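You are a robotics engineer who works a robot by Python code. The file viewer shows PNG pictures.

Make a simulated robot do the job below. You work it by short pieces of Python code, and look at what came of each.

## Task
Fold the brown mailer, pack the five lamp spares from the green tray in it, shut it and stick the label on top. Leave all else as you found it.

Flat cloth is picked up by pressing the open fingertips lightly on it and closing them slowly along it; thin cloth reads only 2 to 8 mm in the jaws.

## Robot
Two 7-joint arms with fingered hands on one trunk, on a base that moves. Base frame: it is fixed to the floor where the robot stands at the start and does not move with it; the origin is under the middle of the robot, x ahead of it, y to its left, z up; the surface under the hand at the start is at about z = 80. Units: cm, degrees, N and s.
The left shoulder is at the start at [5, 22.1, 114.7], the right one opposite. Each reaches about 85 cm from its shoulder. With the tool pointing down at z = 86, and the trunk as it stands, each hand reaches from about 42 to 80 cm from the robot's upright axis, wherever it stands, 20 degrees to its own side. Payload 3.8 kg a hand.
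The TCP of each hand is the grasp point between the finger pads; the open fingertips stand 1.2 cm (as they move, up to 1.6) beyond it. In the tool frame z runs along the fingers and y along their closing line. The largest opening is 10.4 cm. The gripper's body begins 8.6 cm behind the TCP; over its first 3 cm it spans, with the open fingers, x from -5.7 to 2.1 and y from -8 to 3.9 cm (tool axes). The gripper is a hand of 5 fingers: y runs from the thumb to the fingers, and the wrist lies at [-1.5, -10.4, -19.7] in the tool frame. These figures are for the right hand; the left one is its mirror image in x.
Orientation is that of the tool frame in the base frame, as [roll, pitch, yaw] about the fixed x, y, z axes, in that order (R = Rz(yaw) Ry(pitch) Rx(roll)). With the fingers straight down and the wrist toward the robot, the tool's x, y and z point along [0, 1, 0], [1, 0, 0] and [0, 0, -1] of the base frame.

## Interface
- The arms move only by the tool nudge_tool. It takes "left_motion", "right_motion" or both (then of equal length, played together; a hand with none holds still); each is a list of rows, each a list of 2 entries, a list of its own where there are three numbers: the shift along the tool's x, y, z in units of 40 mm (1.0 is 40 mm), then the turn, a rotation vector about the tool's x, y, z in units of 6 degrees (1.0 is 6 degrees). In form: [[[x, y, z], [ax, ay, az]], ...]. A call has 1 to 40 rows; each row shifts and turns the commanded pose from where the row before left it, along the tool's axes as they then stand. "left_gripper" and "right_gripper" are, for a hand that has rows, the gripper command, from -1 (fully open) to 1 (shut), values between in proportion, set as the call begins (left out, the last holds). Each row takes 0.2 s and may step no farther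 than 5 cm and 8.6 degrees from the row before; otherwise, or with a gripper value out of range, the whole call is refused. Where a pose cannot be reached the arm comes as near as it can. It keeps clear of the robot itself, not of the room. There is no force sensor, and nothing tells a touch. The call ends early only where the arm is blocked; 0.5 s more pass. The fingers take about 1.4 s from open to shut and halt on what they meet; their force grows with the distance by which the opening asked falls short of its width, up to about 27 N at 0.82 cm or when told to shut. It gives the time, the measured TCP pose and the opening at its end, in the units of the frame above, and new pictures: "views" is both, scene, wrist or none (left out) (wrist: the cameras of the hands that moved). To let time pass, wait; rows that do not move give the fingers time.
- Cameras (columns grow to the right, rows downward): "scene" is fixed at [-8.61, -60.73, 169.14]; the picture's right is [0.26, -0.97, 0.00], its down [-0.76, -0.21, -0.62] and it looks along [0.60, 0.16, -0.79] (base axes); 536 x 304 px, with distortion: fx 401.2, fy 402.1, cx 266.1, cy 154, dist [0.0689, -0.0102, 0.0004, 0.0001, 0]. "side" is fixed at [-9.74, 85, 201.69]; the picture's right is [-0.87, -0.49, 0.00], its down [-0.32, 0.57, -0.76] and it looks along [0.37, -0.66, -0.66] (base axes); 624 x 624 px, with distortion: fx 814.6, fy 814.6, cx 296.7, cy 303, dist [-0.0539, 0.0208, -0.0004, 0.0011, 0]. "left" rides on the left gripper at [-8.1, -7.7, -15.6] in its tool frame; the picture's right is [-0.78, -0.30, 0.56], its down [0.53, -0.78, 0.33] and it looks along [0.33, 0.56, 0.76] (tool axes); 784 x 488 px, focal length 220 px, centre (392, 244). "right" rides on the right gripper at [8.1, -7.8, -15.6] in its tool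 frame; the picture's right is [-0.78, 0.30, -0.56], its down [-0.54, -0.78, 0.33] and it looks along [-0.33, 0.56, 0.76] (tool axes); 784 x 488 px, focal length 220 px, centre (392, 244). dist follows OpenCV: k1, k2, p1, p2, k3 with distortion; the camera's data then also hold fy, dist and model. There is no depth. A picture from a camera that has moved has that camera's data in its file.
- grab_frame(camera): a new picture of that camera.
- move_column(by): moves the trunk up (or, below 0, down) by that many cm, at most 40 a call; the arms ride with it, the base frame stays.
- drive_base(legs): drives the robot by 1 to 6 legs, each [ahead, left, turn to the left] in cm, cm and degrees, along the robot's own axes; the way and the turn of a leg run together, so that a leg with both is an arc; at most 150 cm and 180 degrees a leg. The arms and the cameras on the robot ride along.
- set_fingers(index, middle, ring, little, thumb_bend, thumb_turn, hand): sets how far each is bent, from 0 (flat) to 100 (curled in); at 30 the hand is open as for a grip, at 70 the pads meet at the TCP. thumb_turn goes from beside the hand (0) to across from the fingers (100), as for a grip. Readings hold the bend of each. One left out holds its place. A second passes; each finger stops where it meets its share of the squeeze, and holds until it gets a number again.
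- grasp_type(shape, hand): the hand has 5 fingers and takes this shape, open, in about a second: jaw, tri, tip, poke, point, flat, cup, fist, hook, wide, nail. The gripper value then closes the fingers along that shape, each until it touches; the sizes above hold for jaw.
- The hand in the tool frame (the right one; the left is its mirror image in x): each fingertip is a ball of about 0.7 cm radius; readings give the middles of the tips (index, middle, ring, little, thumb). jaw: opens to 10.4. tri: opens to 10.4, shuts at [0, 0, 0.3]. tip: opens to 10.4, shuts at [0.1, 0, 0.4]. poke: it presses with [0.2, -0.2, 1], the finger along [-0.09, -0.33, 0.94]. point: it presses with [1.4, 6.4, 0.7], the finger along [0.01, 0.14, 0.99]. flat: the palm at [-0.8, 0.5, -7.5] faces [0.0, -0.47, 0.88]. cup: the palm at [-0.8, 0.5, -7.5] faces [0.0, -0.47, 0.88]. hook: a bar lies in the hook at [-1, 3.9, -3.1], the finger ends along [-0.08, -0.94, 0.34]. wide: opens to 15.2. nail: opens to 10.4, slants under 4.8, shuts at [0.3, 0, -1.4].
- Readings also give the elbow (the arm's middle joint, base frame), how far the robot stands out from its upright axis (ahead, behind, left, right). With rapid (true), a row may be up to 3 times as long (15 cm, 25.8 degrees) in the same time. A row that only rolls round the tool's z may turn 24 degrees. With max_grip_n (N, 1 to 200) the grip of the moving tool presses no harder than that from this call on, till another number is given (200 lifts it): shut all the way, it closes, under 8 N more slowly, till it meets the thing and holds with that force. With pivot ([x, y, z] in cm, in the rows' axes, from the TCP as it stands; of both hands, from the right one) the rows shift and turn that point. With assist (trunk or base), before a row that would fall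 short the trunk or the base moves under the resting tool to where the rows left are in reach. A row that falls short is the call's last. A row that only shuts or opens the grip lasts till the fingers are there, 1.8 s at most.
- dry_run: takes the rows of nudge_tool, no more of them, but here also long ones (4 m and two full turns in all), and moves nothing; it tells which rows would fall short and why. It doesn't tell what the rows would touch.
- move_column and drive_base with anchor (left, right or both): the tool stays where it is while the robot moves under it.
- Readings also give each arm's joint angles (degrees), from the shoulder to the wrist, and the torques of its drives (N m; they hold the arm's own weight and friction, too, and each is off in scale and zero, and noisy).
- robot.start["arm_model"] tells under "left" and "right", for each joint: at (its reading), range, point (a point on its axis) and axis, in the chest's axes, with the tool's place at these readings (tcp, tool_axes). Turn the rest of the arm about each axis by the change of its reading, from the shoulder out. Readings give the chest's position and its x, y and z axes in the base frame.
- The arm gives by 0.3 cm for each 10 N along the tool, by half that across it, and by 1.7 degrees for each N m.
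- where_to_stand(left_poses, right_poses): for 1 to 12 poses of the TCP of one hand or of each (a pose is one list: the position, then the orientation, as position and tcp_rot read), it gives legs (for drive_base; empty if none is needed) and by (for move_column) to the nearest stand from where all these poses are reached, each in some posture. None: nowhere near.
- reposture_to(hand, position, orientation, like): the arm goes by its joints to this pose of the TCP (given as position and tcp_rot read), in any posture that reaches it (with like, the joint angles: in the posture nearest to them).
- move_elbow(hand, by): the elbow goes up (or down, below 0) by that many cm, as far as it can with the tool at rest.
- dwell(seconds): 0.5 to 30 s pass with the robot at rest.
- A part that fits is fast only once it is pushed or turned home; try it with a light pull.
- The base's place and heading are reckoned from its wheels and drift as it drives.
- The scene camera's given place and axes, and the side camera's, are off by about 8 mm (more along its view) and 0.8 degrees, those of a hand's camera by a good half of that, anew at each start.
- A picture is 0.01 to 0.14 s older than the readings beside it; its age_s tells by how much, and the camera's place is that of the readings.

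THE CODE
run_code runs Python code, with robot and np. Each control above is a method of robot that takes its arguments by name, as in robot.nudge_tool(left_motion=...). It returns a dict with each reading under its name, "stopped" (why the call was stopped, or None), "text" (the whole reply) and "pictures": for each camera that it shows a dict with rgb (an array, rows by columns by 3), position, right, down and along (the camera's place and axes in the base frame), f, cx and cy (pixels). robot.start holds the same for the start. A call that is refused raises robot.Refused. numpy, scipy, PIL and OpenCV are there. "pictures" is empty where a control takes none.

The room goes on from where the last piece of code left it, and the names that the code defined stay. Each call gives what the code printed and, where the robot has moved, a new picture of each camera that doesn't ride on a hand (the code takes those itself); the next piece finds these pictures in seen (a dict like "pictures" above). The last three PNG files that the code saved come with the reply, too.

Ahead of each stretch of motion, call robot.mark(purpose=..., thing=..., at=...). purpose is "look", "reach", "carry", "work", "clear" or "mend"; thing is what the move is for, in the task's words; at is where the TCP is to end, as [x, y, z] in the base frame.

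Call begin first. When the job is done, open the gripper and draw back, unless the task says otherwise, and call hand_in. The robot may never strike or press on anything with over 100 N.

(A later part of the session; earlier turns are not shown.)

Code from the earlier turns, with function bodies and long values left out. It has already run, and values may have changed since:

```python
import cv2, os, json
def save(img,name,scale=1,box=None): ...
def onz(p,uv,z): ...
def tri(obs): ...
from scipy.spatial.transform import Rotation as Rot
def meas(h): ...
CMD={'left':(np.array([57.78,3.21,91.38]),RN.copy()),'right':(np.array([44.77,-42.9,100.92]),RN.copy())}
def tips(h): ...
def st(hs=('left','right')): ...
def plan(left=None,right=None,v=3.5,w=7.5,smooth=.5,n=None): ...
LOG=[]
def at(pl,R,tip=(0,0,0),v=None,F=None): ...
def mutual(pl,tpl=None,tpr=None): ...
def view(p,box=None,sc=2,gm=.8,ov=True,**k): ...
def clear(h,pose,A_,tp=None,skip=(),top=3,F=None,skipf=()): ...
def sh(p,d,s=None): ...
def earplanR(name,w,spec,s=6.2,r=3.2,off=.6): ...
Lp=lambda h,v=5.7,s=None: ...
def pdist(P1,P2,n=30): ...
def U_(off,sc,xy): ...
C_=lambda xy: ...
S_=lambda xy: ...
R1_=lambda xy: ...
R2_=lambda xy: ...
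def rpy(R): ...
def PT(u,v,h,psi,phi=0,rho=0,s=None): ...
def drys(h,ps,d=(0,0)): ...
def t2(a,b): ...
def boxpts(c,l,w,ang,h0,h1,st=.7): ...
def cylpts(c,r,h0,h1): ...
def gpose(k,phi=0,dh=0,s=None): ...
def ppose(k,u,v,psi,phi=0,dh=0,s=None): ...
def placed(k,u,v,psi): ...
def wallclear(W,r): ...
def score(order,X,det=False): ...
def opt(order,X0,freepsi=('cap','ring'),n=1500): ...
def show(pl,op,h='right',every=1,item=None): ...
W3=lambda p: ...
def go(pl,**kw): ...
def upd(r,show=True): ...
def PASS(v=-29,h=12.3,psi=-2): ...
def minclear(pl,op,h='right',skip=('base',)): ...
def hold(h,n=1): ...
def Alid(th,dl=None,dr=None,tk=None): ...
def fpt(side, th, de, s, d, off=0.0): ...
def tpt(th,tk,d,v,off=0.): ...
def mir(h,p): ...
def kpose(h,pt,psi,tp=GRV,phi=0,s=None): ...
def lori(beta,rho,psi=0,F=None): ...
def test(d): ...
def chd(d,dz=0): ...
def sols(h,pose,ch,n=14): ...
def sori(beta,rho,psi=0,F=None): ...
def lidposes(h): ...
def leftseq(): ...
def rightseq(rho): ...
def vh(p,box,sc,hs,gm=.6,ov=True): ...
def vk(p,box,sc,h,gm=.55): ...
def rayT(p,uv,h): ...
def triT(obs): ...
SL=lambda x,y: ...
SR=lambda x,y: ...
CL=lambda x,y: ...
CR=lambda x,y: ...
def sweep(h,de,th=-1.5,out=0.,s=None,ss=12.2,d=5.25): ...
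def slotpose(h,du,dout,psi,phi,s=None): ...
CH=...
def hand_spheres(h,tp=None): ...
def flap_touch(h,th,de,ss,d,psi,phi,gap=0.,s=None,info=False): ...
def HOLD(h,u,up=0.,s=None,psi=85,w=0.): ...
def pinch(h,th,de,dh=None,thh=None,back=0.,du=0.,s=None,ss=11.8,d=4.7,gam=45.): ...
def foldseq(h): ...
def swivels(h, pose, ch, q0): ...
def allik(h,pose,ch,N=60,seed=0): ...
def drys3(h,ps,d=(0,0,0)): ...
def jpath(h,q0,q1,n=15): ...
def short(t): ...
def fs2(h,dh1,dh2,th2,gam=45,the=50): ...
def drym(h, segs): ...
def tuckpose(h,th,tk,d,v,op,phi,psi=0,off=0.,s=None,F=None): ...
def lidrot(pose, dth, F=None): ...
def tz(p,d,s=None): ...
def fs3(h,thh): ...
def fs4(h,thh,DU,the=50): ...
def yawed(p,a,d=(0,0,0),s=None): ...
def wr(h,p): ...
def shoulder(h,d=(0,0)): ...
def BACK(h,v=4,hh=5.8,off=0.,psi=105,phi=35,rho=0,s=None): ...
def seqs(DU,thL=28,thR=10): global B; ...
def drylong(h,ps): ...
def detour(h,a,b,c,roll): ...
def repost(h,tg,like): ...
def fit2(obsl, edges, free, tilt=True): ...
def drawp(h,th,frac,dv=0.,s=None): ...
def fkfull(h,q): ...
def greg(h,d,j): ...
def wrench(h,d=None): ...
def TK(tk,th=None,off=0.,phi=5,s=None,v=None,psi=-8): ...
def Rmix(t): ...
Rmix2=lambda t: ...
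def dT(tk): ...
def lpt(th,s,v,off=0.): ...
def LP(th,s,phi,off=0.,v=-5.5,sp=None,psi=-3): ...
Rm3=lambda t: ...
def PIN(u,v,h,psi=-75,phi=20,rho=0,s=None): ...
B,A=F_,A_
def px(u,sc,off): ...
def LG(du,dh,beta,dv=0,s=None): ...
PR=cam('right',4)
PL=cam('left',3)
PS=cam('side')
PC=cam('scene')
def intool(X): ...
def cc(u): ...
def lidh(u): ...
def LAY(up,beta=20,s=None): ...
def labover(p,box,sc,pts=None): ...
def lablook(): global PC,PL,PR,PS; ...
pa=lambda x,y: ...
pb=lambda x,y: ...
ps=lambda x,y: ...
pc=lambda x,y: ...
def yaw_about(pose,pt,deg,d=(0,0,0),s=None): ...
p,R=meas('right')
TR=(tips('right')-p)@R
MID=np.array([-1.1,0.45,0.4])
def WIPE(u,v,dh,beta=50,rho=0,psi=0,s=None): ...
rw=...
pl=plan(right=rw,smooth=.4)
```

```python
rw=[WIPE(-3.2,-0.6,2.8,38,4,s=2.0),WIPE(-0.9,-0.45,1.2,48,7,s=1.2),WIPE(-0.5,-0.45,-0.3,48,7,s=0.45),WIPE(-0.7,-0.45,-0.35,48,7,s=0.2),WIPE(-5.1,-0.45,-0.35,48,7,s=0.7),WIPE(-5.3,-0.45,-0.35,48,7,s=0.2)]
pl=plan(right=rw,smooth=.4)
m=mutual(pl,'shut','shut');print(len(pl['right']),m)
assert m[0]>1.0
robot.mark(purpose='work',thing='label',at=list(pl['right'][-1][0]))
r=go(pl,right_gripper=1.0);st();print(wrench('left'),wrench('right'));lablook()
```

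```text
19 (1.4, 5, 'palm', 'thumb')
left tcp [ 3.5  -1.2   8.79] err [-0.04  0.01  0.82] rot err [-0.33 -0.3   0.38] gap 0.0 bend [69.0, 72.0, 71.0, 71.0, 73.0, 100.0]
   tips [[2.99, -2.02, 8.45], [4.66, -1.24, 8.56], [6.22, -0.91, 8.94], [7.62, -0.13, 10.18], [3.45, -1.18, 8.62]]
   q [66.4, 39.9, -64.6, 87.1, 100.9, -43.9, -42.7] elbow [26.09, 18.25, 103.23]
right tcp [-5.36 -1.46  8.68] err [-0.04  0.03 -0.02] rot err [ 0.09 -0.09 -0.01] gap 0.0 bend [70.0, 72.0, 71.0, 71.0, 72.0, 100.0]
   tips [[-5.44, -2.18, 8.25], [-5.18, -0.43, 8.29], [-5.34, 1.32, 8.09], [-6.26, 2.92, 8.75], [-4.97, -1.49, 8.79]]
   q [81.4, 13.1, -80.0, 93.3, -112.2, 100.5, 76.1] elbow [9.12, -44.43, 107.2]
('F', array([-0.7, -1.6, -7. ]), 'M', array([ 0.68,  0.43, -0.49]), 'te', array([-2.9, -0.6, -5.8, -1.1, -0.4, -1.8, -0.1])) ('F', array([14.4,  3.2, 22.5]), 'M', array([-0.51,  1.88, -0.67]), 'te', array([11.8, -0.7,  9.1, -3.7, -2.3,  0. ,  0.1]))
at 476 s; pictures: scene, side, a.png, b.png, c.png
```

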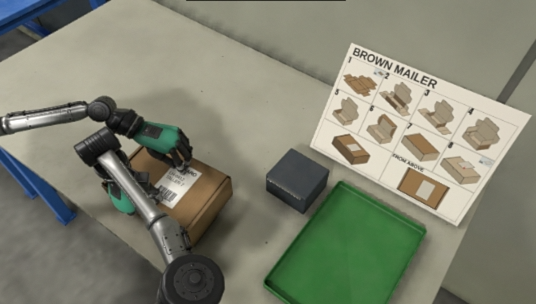

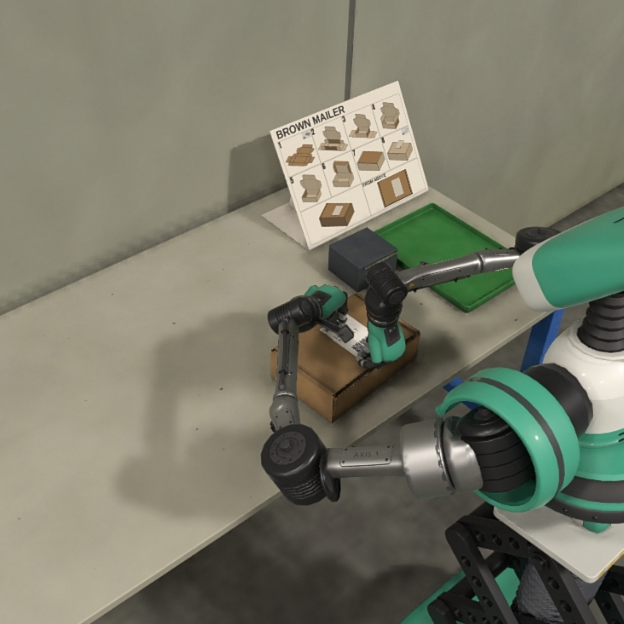

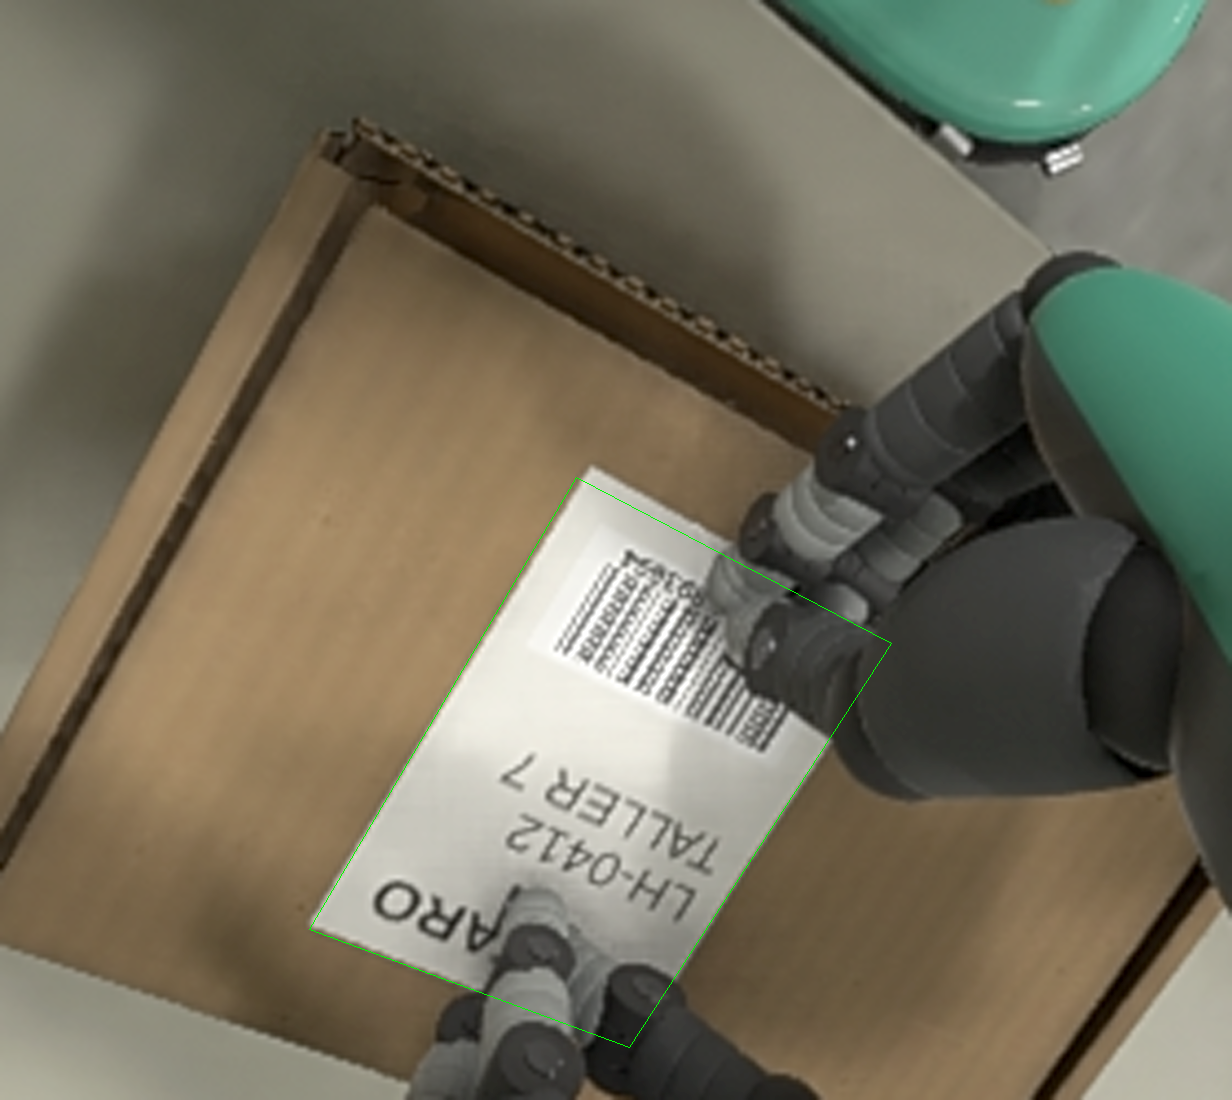

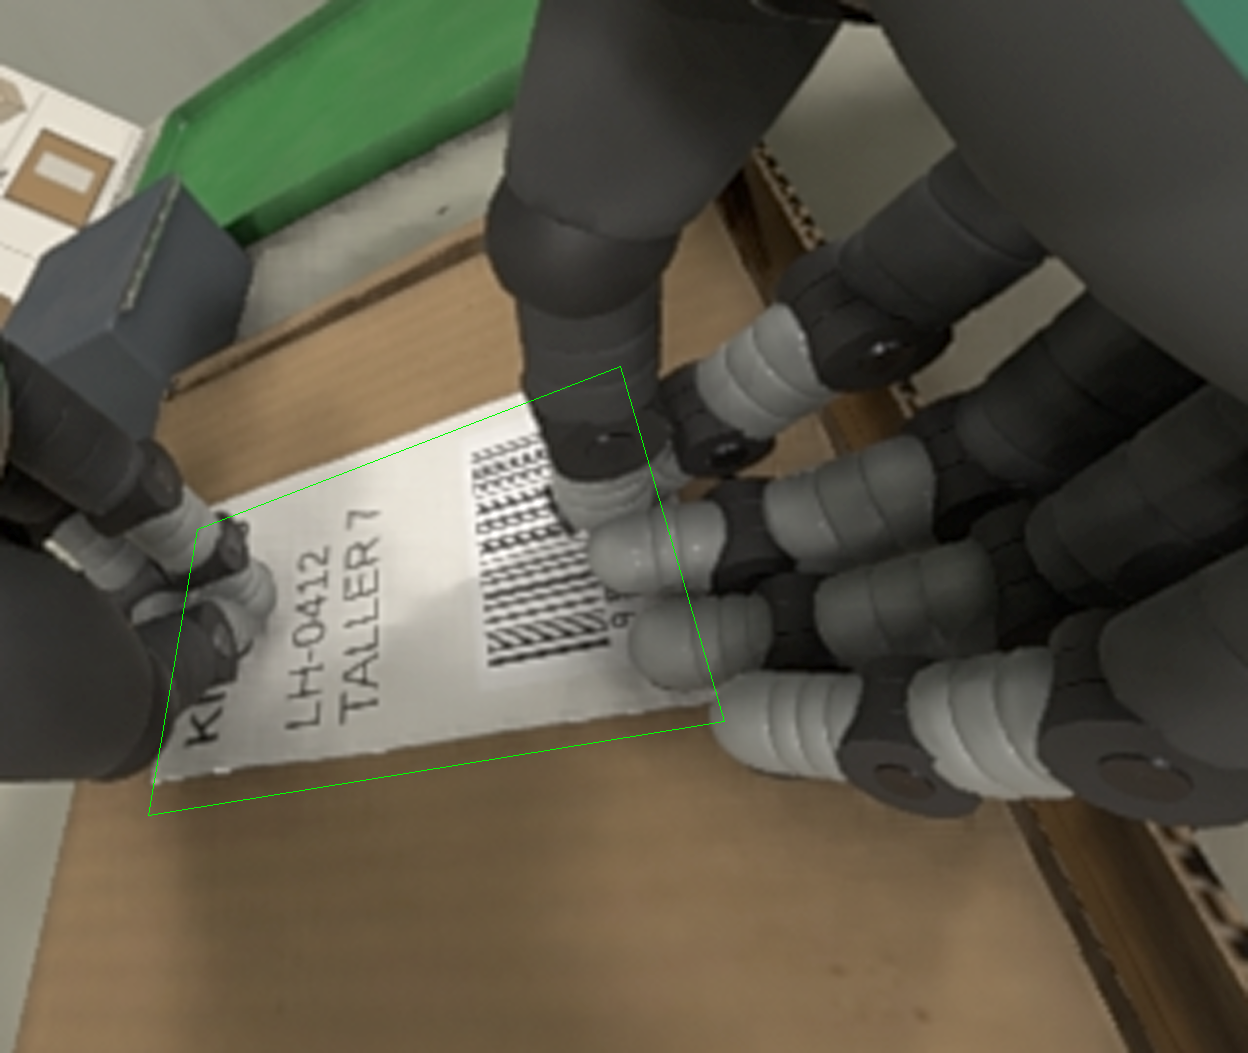

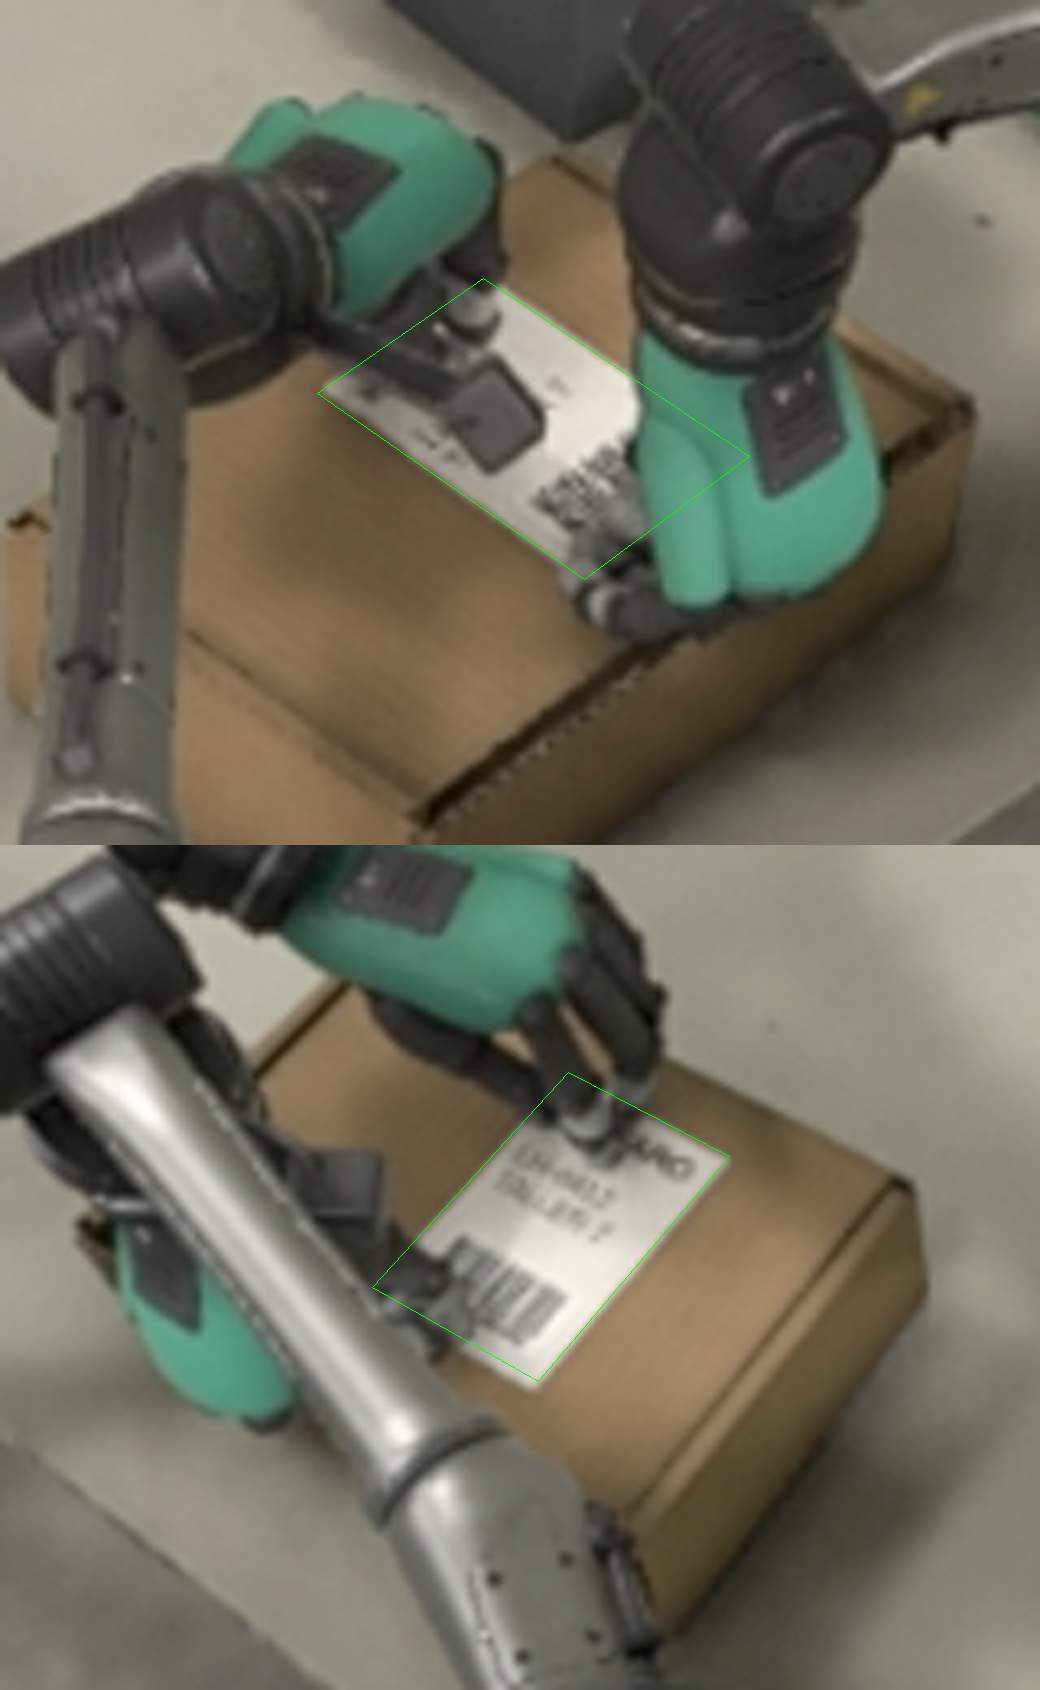

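```python
for nm,o in [('label near right',[(PR,pa(591,465)),(PC,pc(537,1391))]),('label far right',[(PR,pa(311,930)),(PC,pc(730,1157))]),('label far left',[(PL,pb(153,783)),(PS,ps(322,392))])]:
    X,e=tri(o);print(nm,B.l(X).round(2),np.round(e,2))
# lid front right corner: right cam now vs previous right cam pictures are from other times, use plane tests
for h in (7.5,7.2,6.9):
    print(h,'lid FR',B.l(onz(PR,pa(377,207),80+h)[0]).round(2),'label NR',B.l(onz(PR,pa(591,465),80+h+.1)[0]).round(2),'label FR',B.l(onz(PR,pa(311,930),80+7.75)[0]).round(2))
print(B.l(PR['position']).round(1))
save(view(PR,(260,160,380,260),10) if False else cv2.resize(PR['rgb'][int(160*1):260,260:380],None,fx=10,fy=10,interpolation=cv2.INTER_CUBIC),'a.png')
print(LOG[-1]['text'])
```

```text
label near right [-5.5  -5.48  6.7 ] [0.05 0.05]
label far right [ 5.99 -5.66  7.52] [0.04 0.04]
label far left [6.56 1.03 6.84] [0.16 0.16]
7.5 lid FR [ -8.11 -11.26   7.5 ] label NR [-5.79 -5.59  7.6 ] label FR [ 5.82 -5.66  7.75]
7.2 lid FR [ -8.07 -11.31   7.2 ] label NR [-5.71 -5.55  7.3 ] label FR [ 5.82 -5.66  7.75]
6.9 lid FR [ -8.03 -11.37   6.9 ] label NR [-5.63 -5.51  7.  ] label FR [ 5.82 -5.66  7.75]
[-10.7  -7.9  26.1]
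time_s: 476.0
left_position: [41.86, -25.97, 88.79]
left_tcp_rot: [159.6, -0.2, -0.5]
left_finger_gap: 0.0
left_shape: jaw
left_bend: [69.0, 72.0, 71.0, 71.0, 73.0, 100.0]
left_fingertips: [[-0.71, 0.5, 0.55], [1.11, 0.25, 0.34], [2.7, 0.47, 0.02], [4.26, 0.54, -1.27], [-0.04, -0.09, 0.15]]
left_joint angles: [66.4, 39.9, -64.6, 87.1, 100.9, -43.9, -42.7]
left_joint torques: [6.73, 0.99, 2.66, 2.13, -0.49, -0.7, 0.01]
left_elbow: [26.09, 18.25, 103.23]
right_position: [33.27, -23.8, 88.68]
right_tcp_rot: [-137.7, -5.1, -110.6]
right_finger_gap: 0.0
right_shape: jaw
right_bend: [70.0, 72.0, 71.0, 71.0, 72.0, 100.0]
right_fingertips: [[0.68, 0.35, 0.35], [-1.07, 0.13, 0.28], [-2.81, 0.39, 0.11], [-4.27, 0.63, -1.18], [0.01, -0.36, 0.18]]
right_joint angles: [81.4, 13.1, -80.0, 93.3, -112.2, 100.5, 76.1]
right_joint torques: [14.26, -0.75, 6.63, 1.91, 0.4, 0.11, 0.02]
right_elbow: [9.12, -44.43, 107.2]
right joints allow a turn about the tool's z of: [110.0, -200.0]
trunk travel left (down, up): [-22.7, 22.9]
robot x, y, heading: [-12.29, -8.49, -21.0]
stands out: [62.9, 35.9, 46.6, 36.3]
chest position: [-11.45, -8.58, 115.33]
chest axes: [[0.924, -0.3568, -0.1374], [0.3602, 0.9329, -0.0002], [0.1283, -0.0493, 0.9905]]
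at 476 s; pictures: a.png
```

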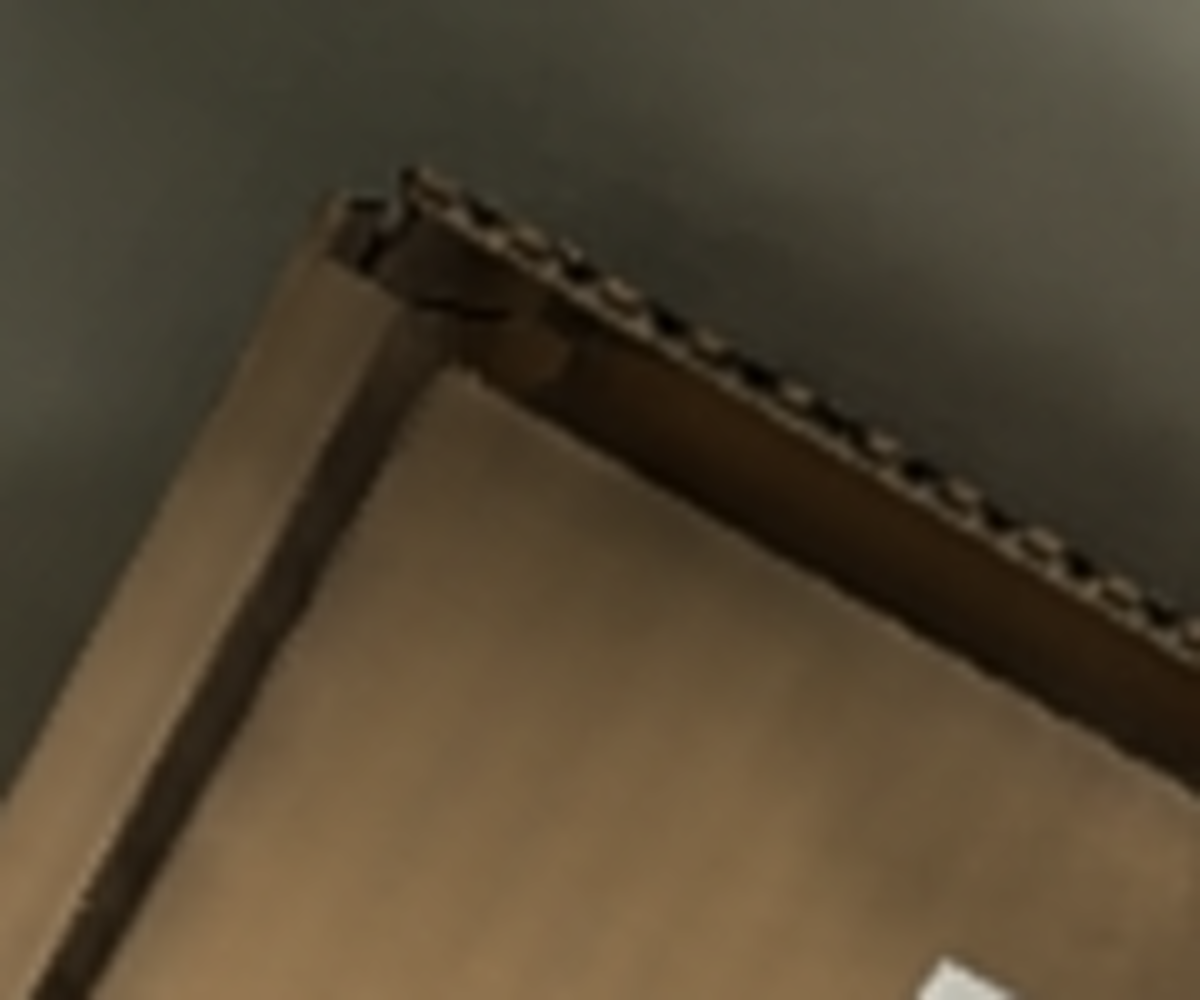

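```python
def camat(P,h,d):
    p,R=meas(h);p2=np.array(d[h+'_position']);R2=Rot.from_euler('xyz',d[h+'_tcp_rot'],degrees=True).as_matrix();M=R2@R.T
    q=dict(P);q['position']=p2+M@(np.array(P['position'])-p)
    for k in('right','down','along'): q[k]=M@np.array(P[k])
    return q
PR0=camat(PR,'right',LOG[-2]);PL0=camat(PL,'left',LOG[-2])
for nm,o in [('lid FR',[(PR,pa(377,207)),(PR0,pa(478,119)),(PL0,pb(693,160))]),('label NR',[(PR,pa(591,465)),(PR0,pa(641,369)),(PL0,pb(622,364))]),('label FR',[(PR,pa(311,930)),(PR0,pa(386,604))]),('front top R',[(PR,pa(356,120)),(PR0,pa(472,48)),(PL0,pb(733,104))])]:
    for oo in (o,o[:2]):
        X,e=tri(oo);print(nm,B.l(X).round(2),np.round(e,2))
X,e=tri([(PL0,pb(735,698)),(PS,ps(586,585))]);print('label NL',B.l(X).round(2),e)
```

```text
lid FR [ -8.12 -11.34   7.39] [0.06 0.07 0.05]
lid FR [ -8.05 -11.35   7.14] [0.03 0.03]
label NR [-5.67 -5.58  7.53] [0.1  0.13 0.23]
label NR [-5.76 -5.55  7.45] [0.02 0.02]
label FR [ 5.96 -5.68  7.61] [0.04 0.04]
label FR [ 5.96 -5.68  7.61] [0.04 0.04]
front top R [ -9.31 -12.19   7.7 ] [0.03 0.1  0.08]
front top R [ -9.28 -12.2    7.47] [0.04 0.04]
label NL [-5.5   1.74  7.23] [0.1941897358376423, 0.19418973583764595]
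at 476 s; pictures: none, as the robot has not moved
```

```python
rw=[WIPE(-5.0,-0.9,0.7,48,6,s=0.7),WIPE(-0.9,-3.55,0.7,48,3,s=2.0),WIPE(-0.3,-3.6,-0.6,48,3,s=0.45),WIPE(-0.5,-3.6,-0.7,48,3,s=0.15),WIPE(-5.0,-3.6,-0.85,48,3,s=0.7),WIPE(-5.2,-3.6,-0.85,48,3,s=0.2)]
pl=plan(right=rw,smooth=.4)
m=mutual(pl,'shut','shut');print(len(pl['right']),m,clear('right',pl['right'][-1],A,'shut',skip=('lid',)))
assert m[0]>1.0
robot.mark(purpose='work',thing='label',at=list(pl['right'][-1][0]))
r=go(pl);st();print(wrench('left'),wrench('right'));lablook()
```

```text
18 (2.2, 7, 'index', 'thumb') [(-0.4, 'tuck', 'middle'), (-0.4, 'front', 'middle'), (-0.0, 'tuck', 'ring')]
left tcp [ 3.57 -1.16  8.75] err [0.04 0.04 0.78] rot err [-0.31 -0.39  0.48] gap 0.0 bend [69.0, 72.0, 71.0, 71.0, 73.0, 100.0]
   tips [[3.07, -1.99, 8.41], [4.67, -1.08, 8.46], [6.29, -0.88, 8.91], [7.69, -0.09, 10.15], [3.53, -1.14, 8.58]]
   q [66.4, 39.9, -64.6, 87.1, 100.9, -43.8, -42.8] elbow [26.09, 18.25, 103.23]
right tcp [-5.07 -4.51  8.58] err [0.1  0.17 0.43] rot err [ 0.41 -0.58 -0.19] gap 0.0 bend [71.0, 72.0, 71.0, 71.0, 71.0, 100.0]
   tips [[-4.96, -5.08, 8.32], [-4.81, -3.41, 8.47], [-5.18, -1.7, 8.15], [-6.17, -0.18, 8.89], [-4.6, -4.48, 8.72]]
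   q [80.0, 21.3, -78.4, 99.1, -111.7, 97.2, 71.3] elbow [6.8, -48.07, 106.73]
('F', array([-2.4,  0.5, -5.1]), 'M', array([ 0.71,  0.37, -0.32]), 'te', array([-2.2,  0.3, -5.4, -0.8, -0.4, -1.9, -0. ])) ('F', array([11.2,  2.4, 16.1]), 'M', array([-0.67,  2.09, -0.55]), 'te', array([ 9.1, -0.8,  5.7, -3.8, -1.1,  0.2,  0.1]))
at 480 s; pictures: scene, side, a.png, b.png, c.png
```

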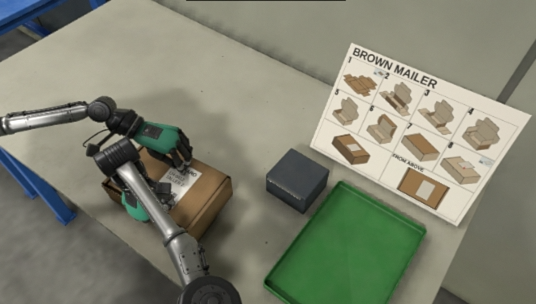

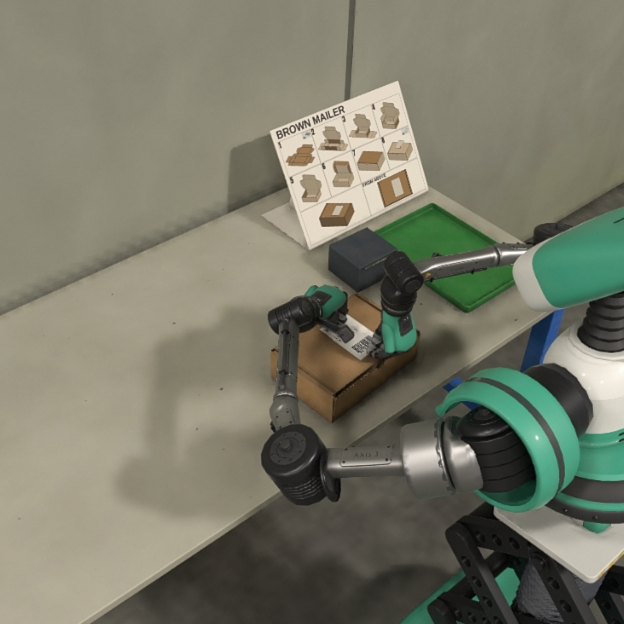

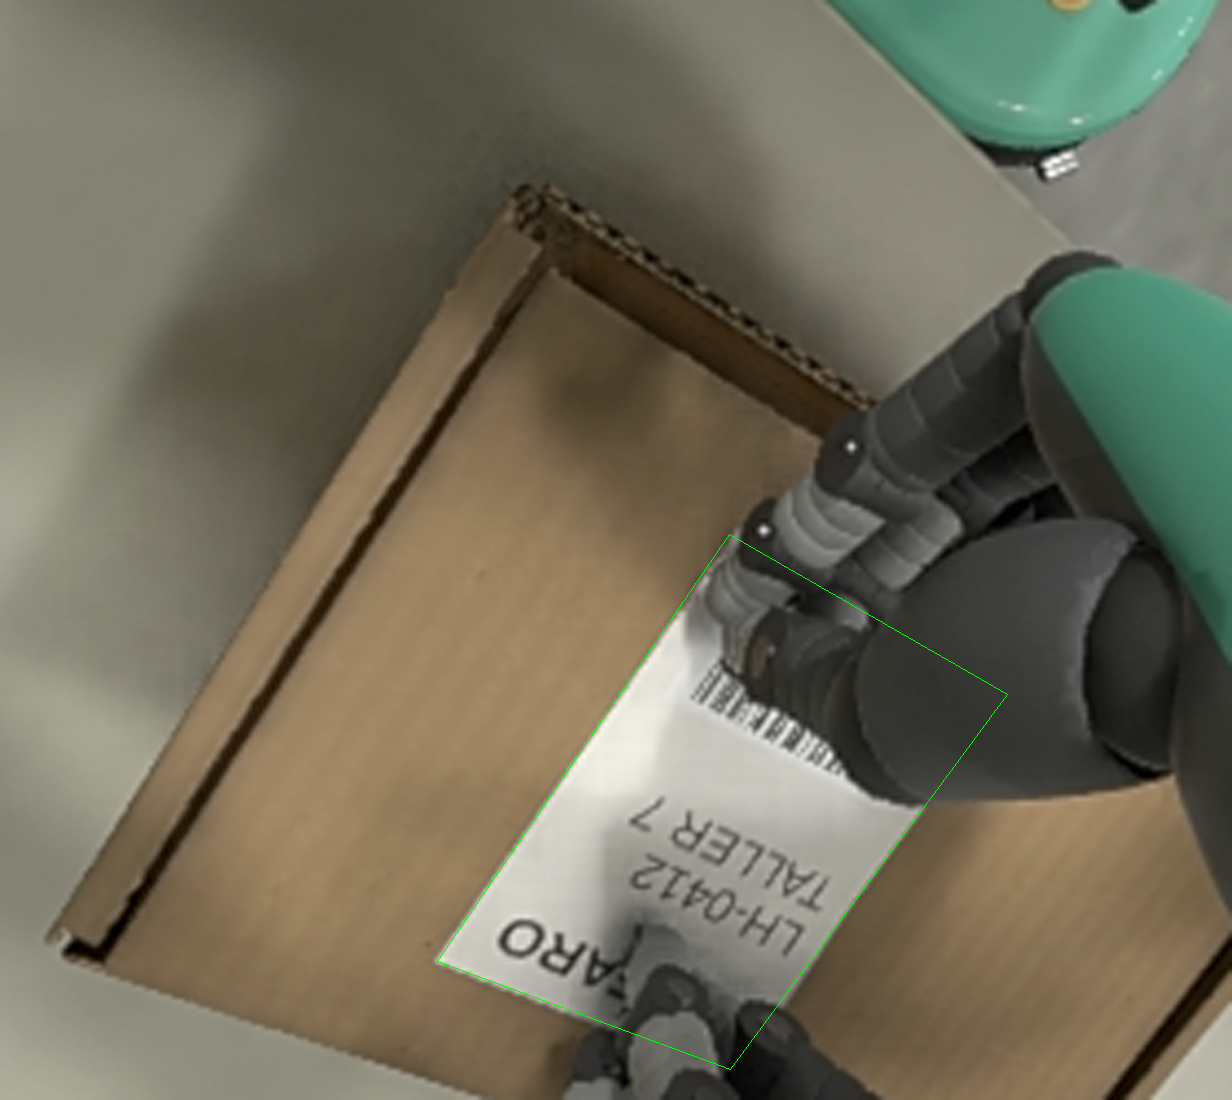

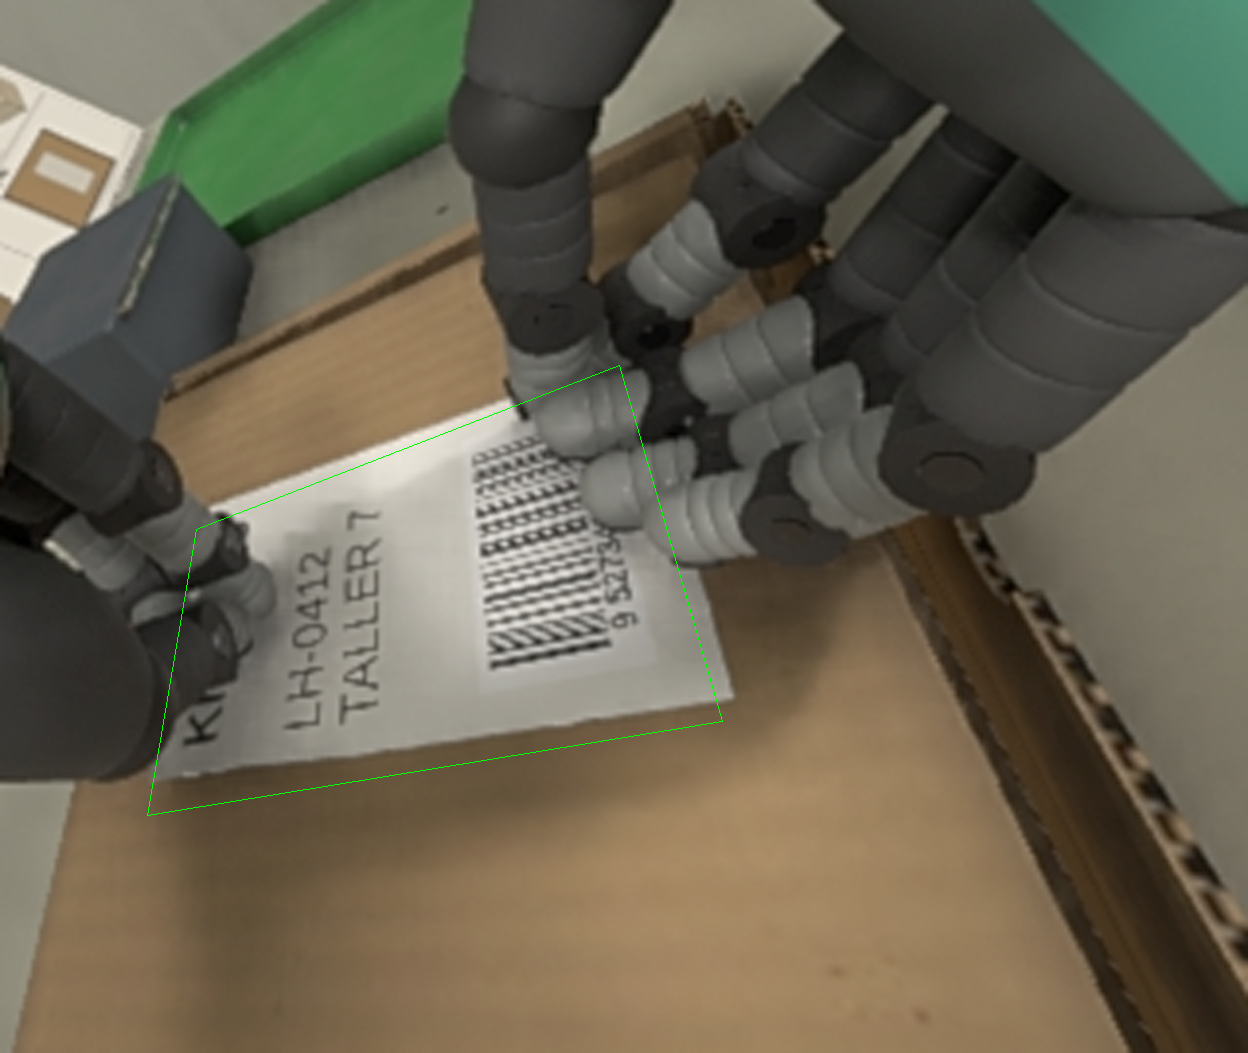

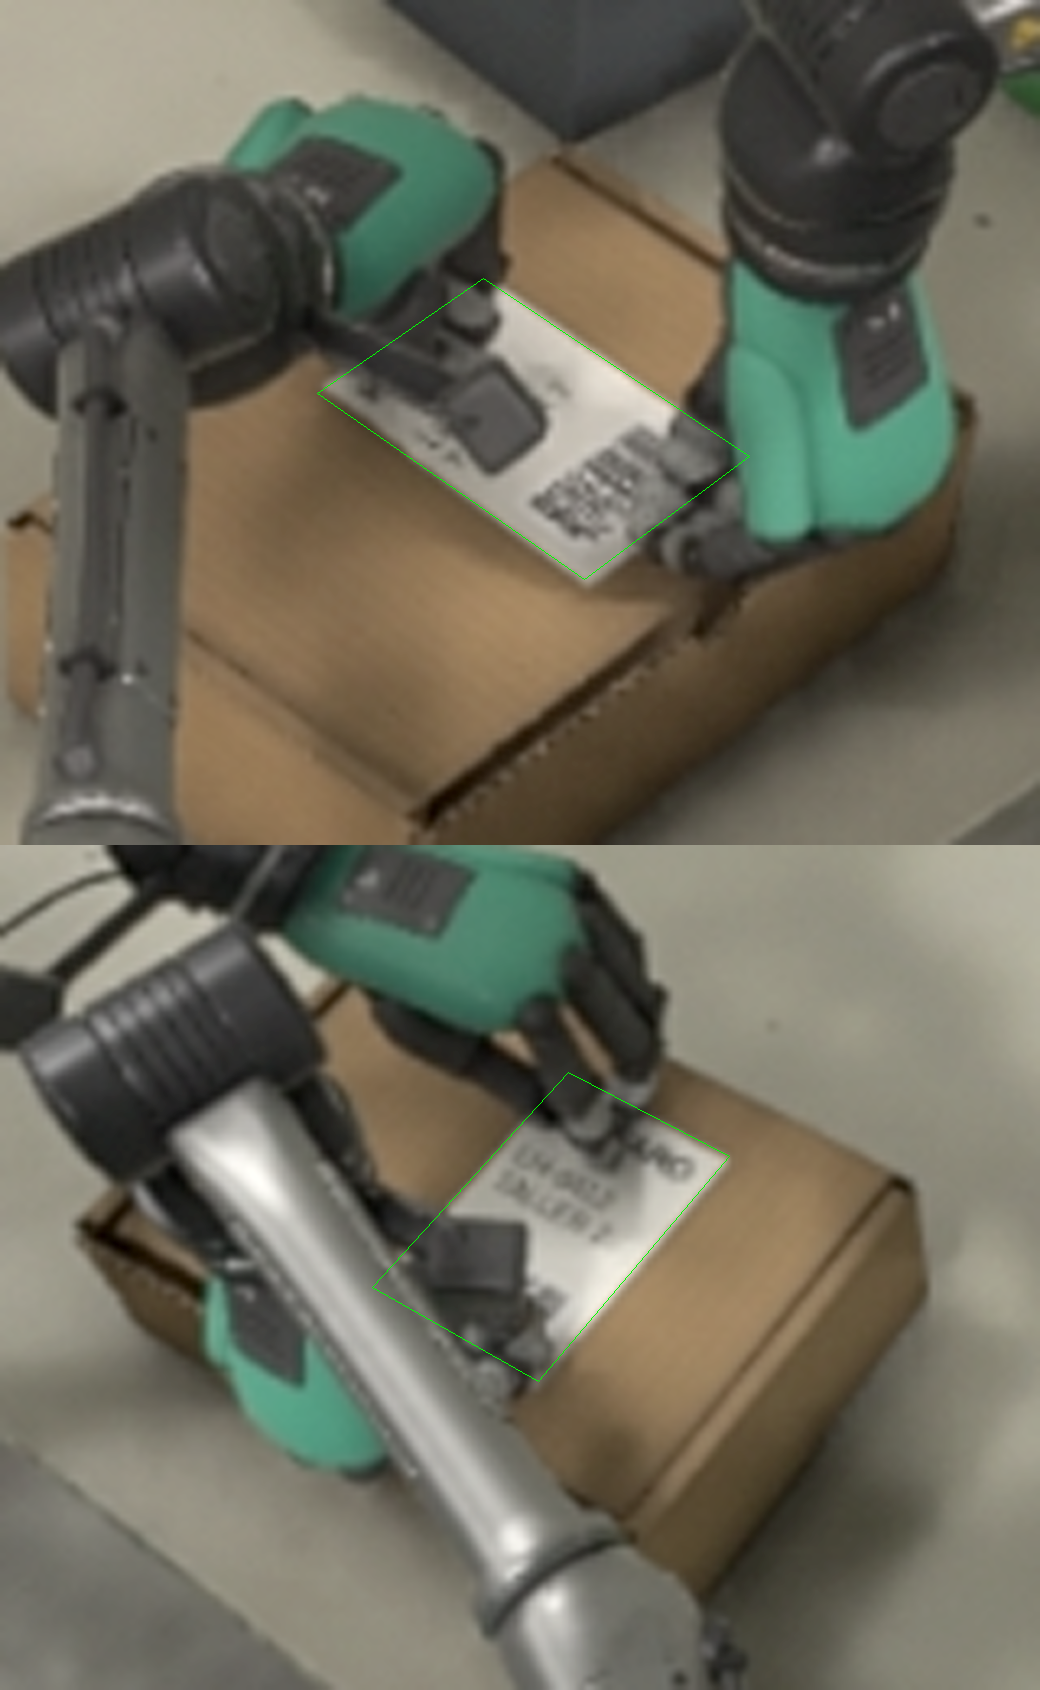

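```python
rw=[WIPE(-4.9,-3.6,-0.9,60,3,s=0.3),WIPE(-4.9,-3.6,-0.95,60,3,s=0.04),WIPE(-4.7,-3.2,0.8,59,3,s=0.8),WIPE(-1.3,-0.5,0.8,54,4,s=2.0),WIPE(-0.7,-0.45,-0.65,54,4,s=0.45),WIPE(-0.9,-0.45,-0.75,54,4,s=0.15),WIPE(-4.8,-0.45,-0.95,60,4,s=0.7),WIPE(-5.0,-0.45,-0.95,60,4,s=0.2)]
pl=plan(right=rw,smooth=.4,w=6)
m=mutual(pl,'shut','shut');print(len(pl['right']),m,clear('right',pl['right'][-1],A,'shut',skip=('lid',)))
print([mutual({'right':[q]},'shut','shut')[0] for q in pl['right']])
print(drylong('right',[w[:2] for w in rw]))
```

```text
21 (1.2, 11, 'index', 'thumb') [(0.1, 'tuck', 'middle'), (0.4, 'front', 'middle'), (0.4, 'tuck', 'ring')]
[6.3, 5.9, 5.5, 5.4, 5.3, 5.1, 4.0, 2.3, 1.5, 1.4, 1.3, 1.2, 1.3, 1.6, 2.2, 2.8, 3.4, 3.4, 3.2, 3.2, 3.2]
OK
at 480 s; pictures: scene, side
```

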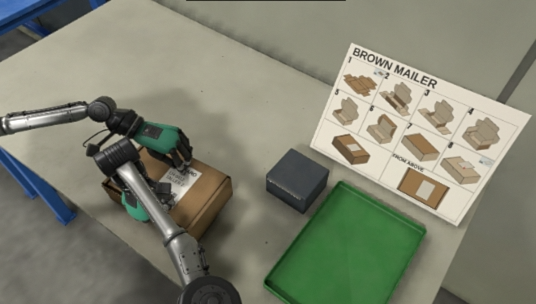

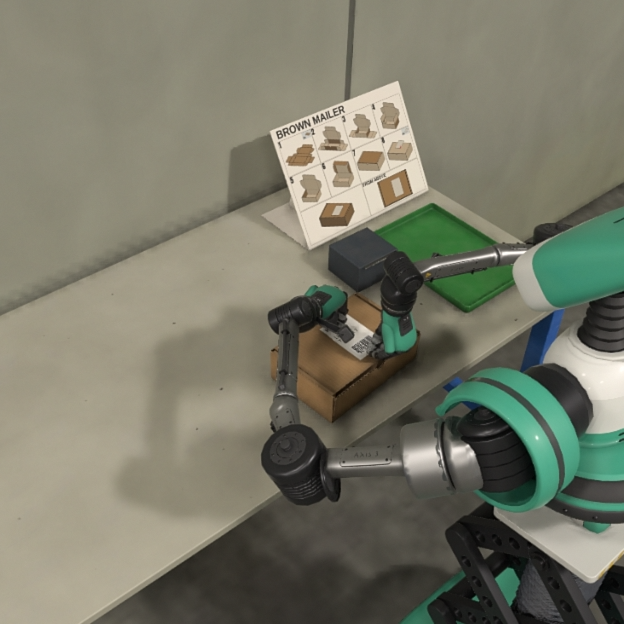

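```python
robot.mark(purpose='work',thing='label',at=list(pl['right'][-1][0]))
r=go(pl);st();print(wrench('left'),wrench('right'));lablook()
```

```text
left tcp [ 3.57 -1.16  8.74] err [0.04 0.04 0.77] rot err [-0.31 -0.39  0.48] gap 0.0 bend [69.0, 72.0, 71.0, 71.0, 73.0, 100.0]
   tips [[3.07, -1.99, 8.4], [4.67, -1.08, 8.45], [6.29, -0.88, 8.9], [7.69, -0.09, 10.14], [3.53, -1.14, 8.57]]
   q [66.4, 39.9, -64.7, 87.1, 100.9, -43.8, -42.8] elbow [26.09, 18.25, 103.23]
right tcp [-4.67 -1.39  8.49] err [0.18 0.13 0.44] rot err [ 0.35 -0.45  0.01] gap 0.0 bend [71.0, 72.0, 71.0, 71.0, 71.0, 100.0]
   tips [[-4.52, -1.99, 8.32], [-4.53, -0.32, 8.19], [-4.8, 1.41, 8.18], [-5.66, 2.95, 8.96], [-4.12, -1.23, 8.54]]
   q [86.6, 11.2, -83.1, 81.9, -96.9, 98.4, 67.2] elbow [10.15, -43.92, 109.66]
('F', array([-0. , -0.8, -6.5]), 'M', array([ 0.5 ,  0.52, -0.65]), 'te', array([-2.8, -0.4, -5. , -1.5, -0.3, -1.7, -0.2])) ('F', array([ 7.8,  3.9, 21.7]), 'M', array([ 0.08,  2.1 , -0.49]), 'te', array([ 9.4, -1.8,  8.5, -2.7,  0.5, -0.1,  0.1]))
at 484 s; pictures: scene, side, a.png, b.png, c.png
```

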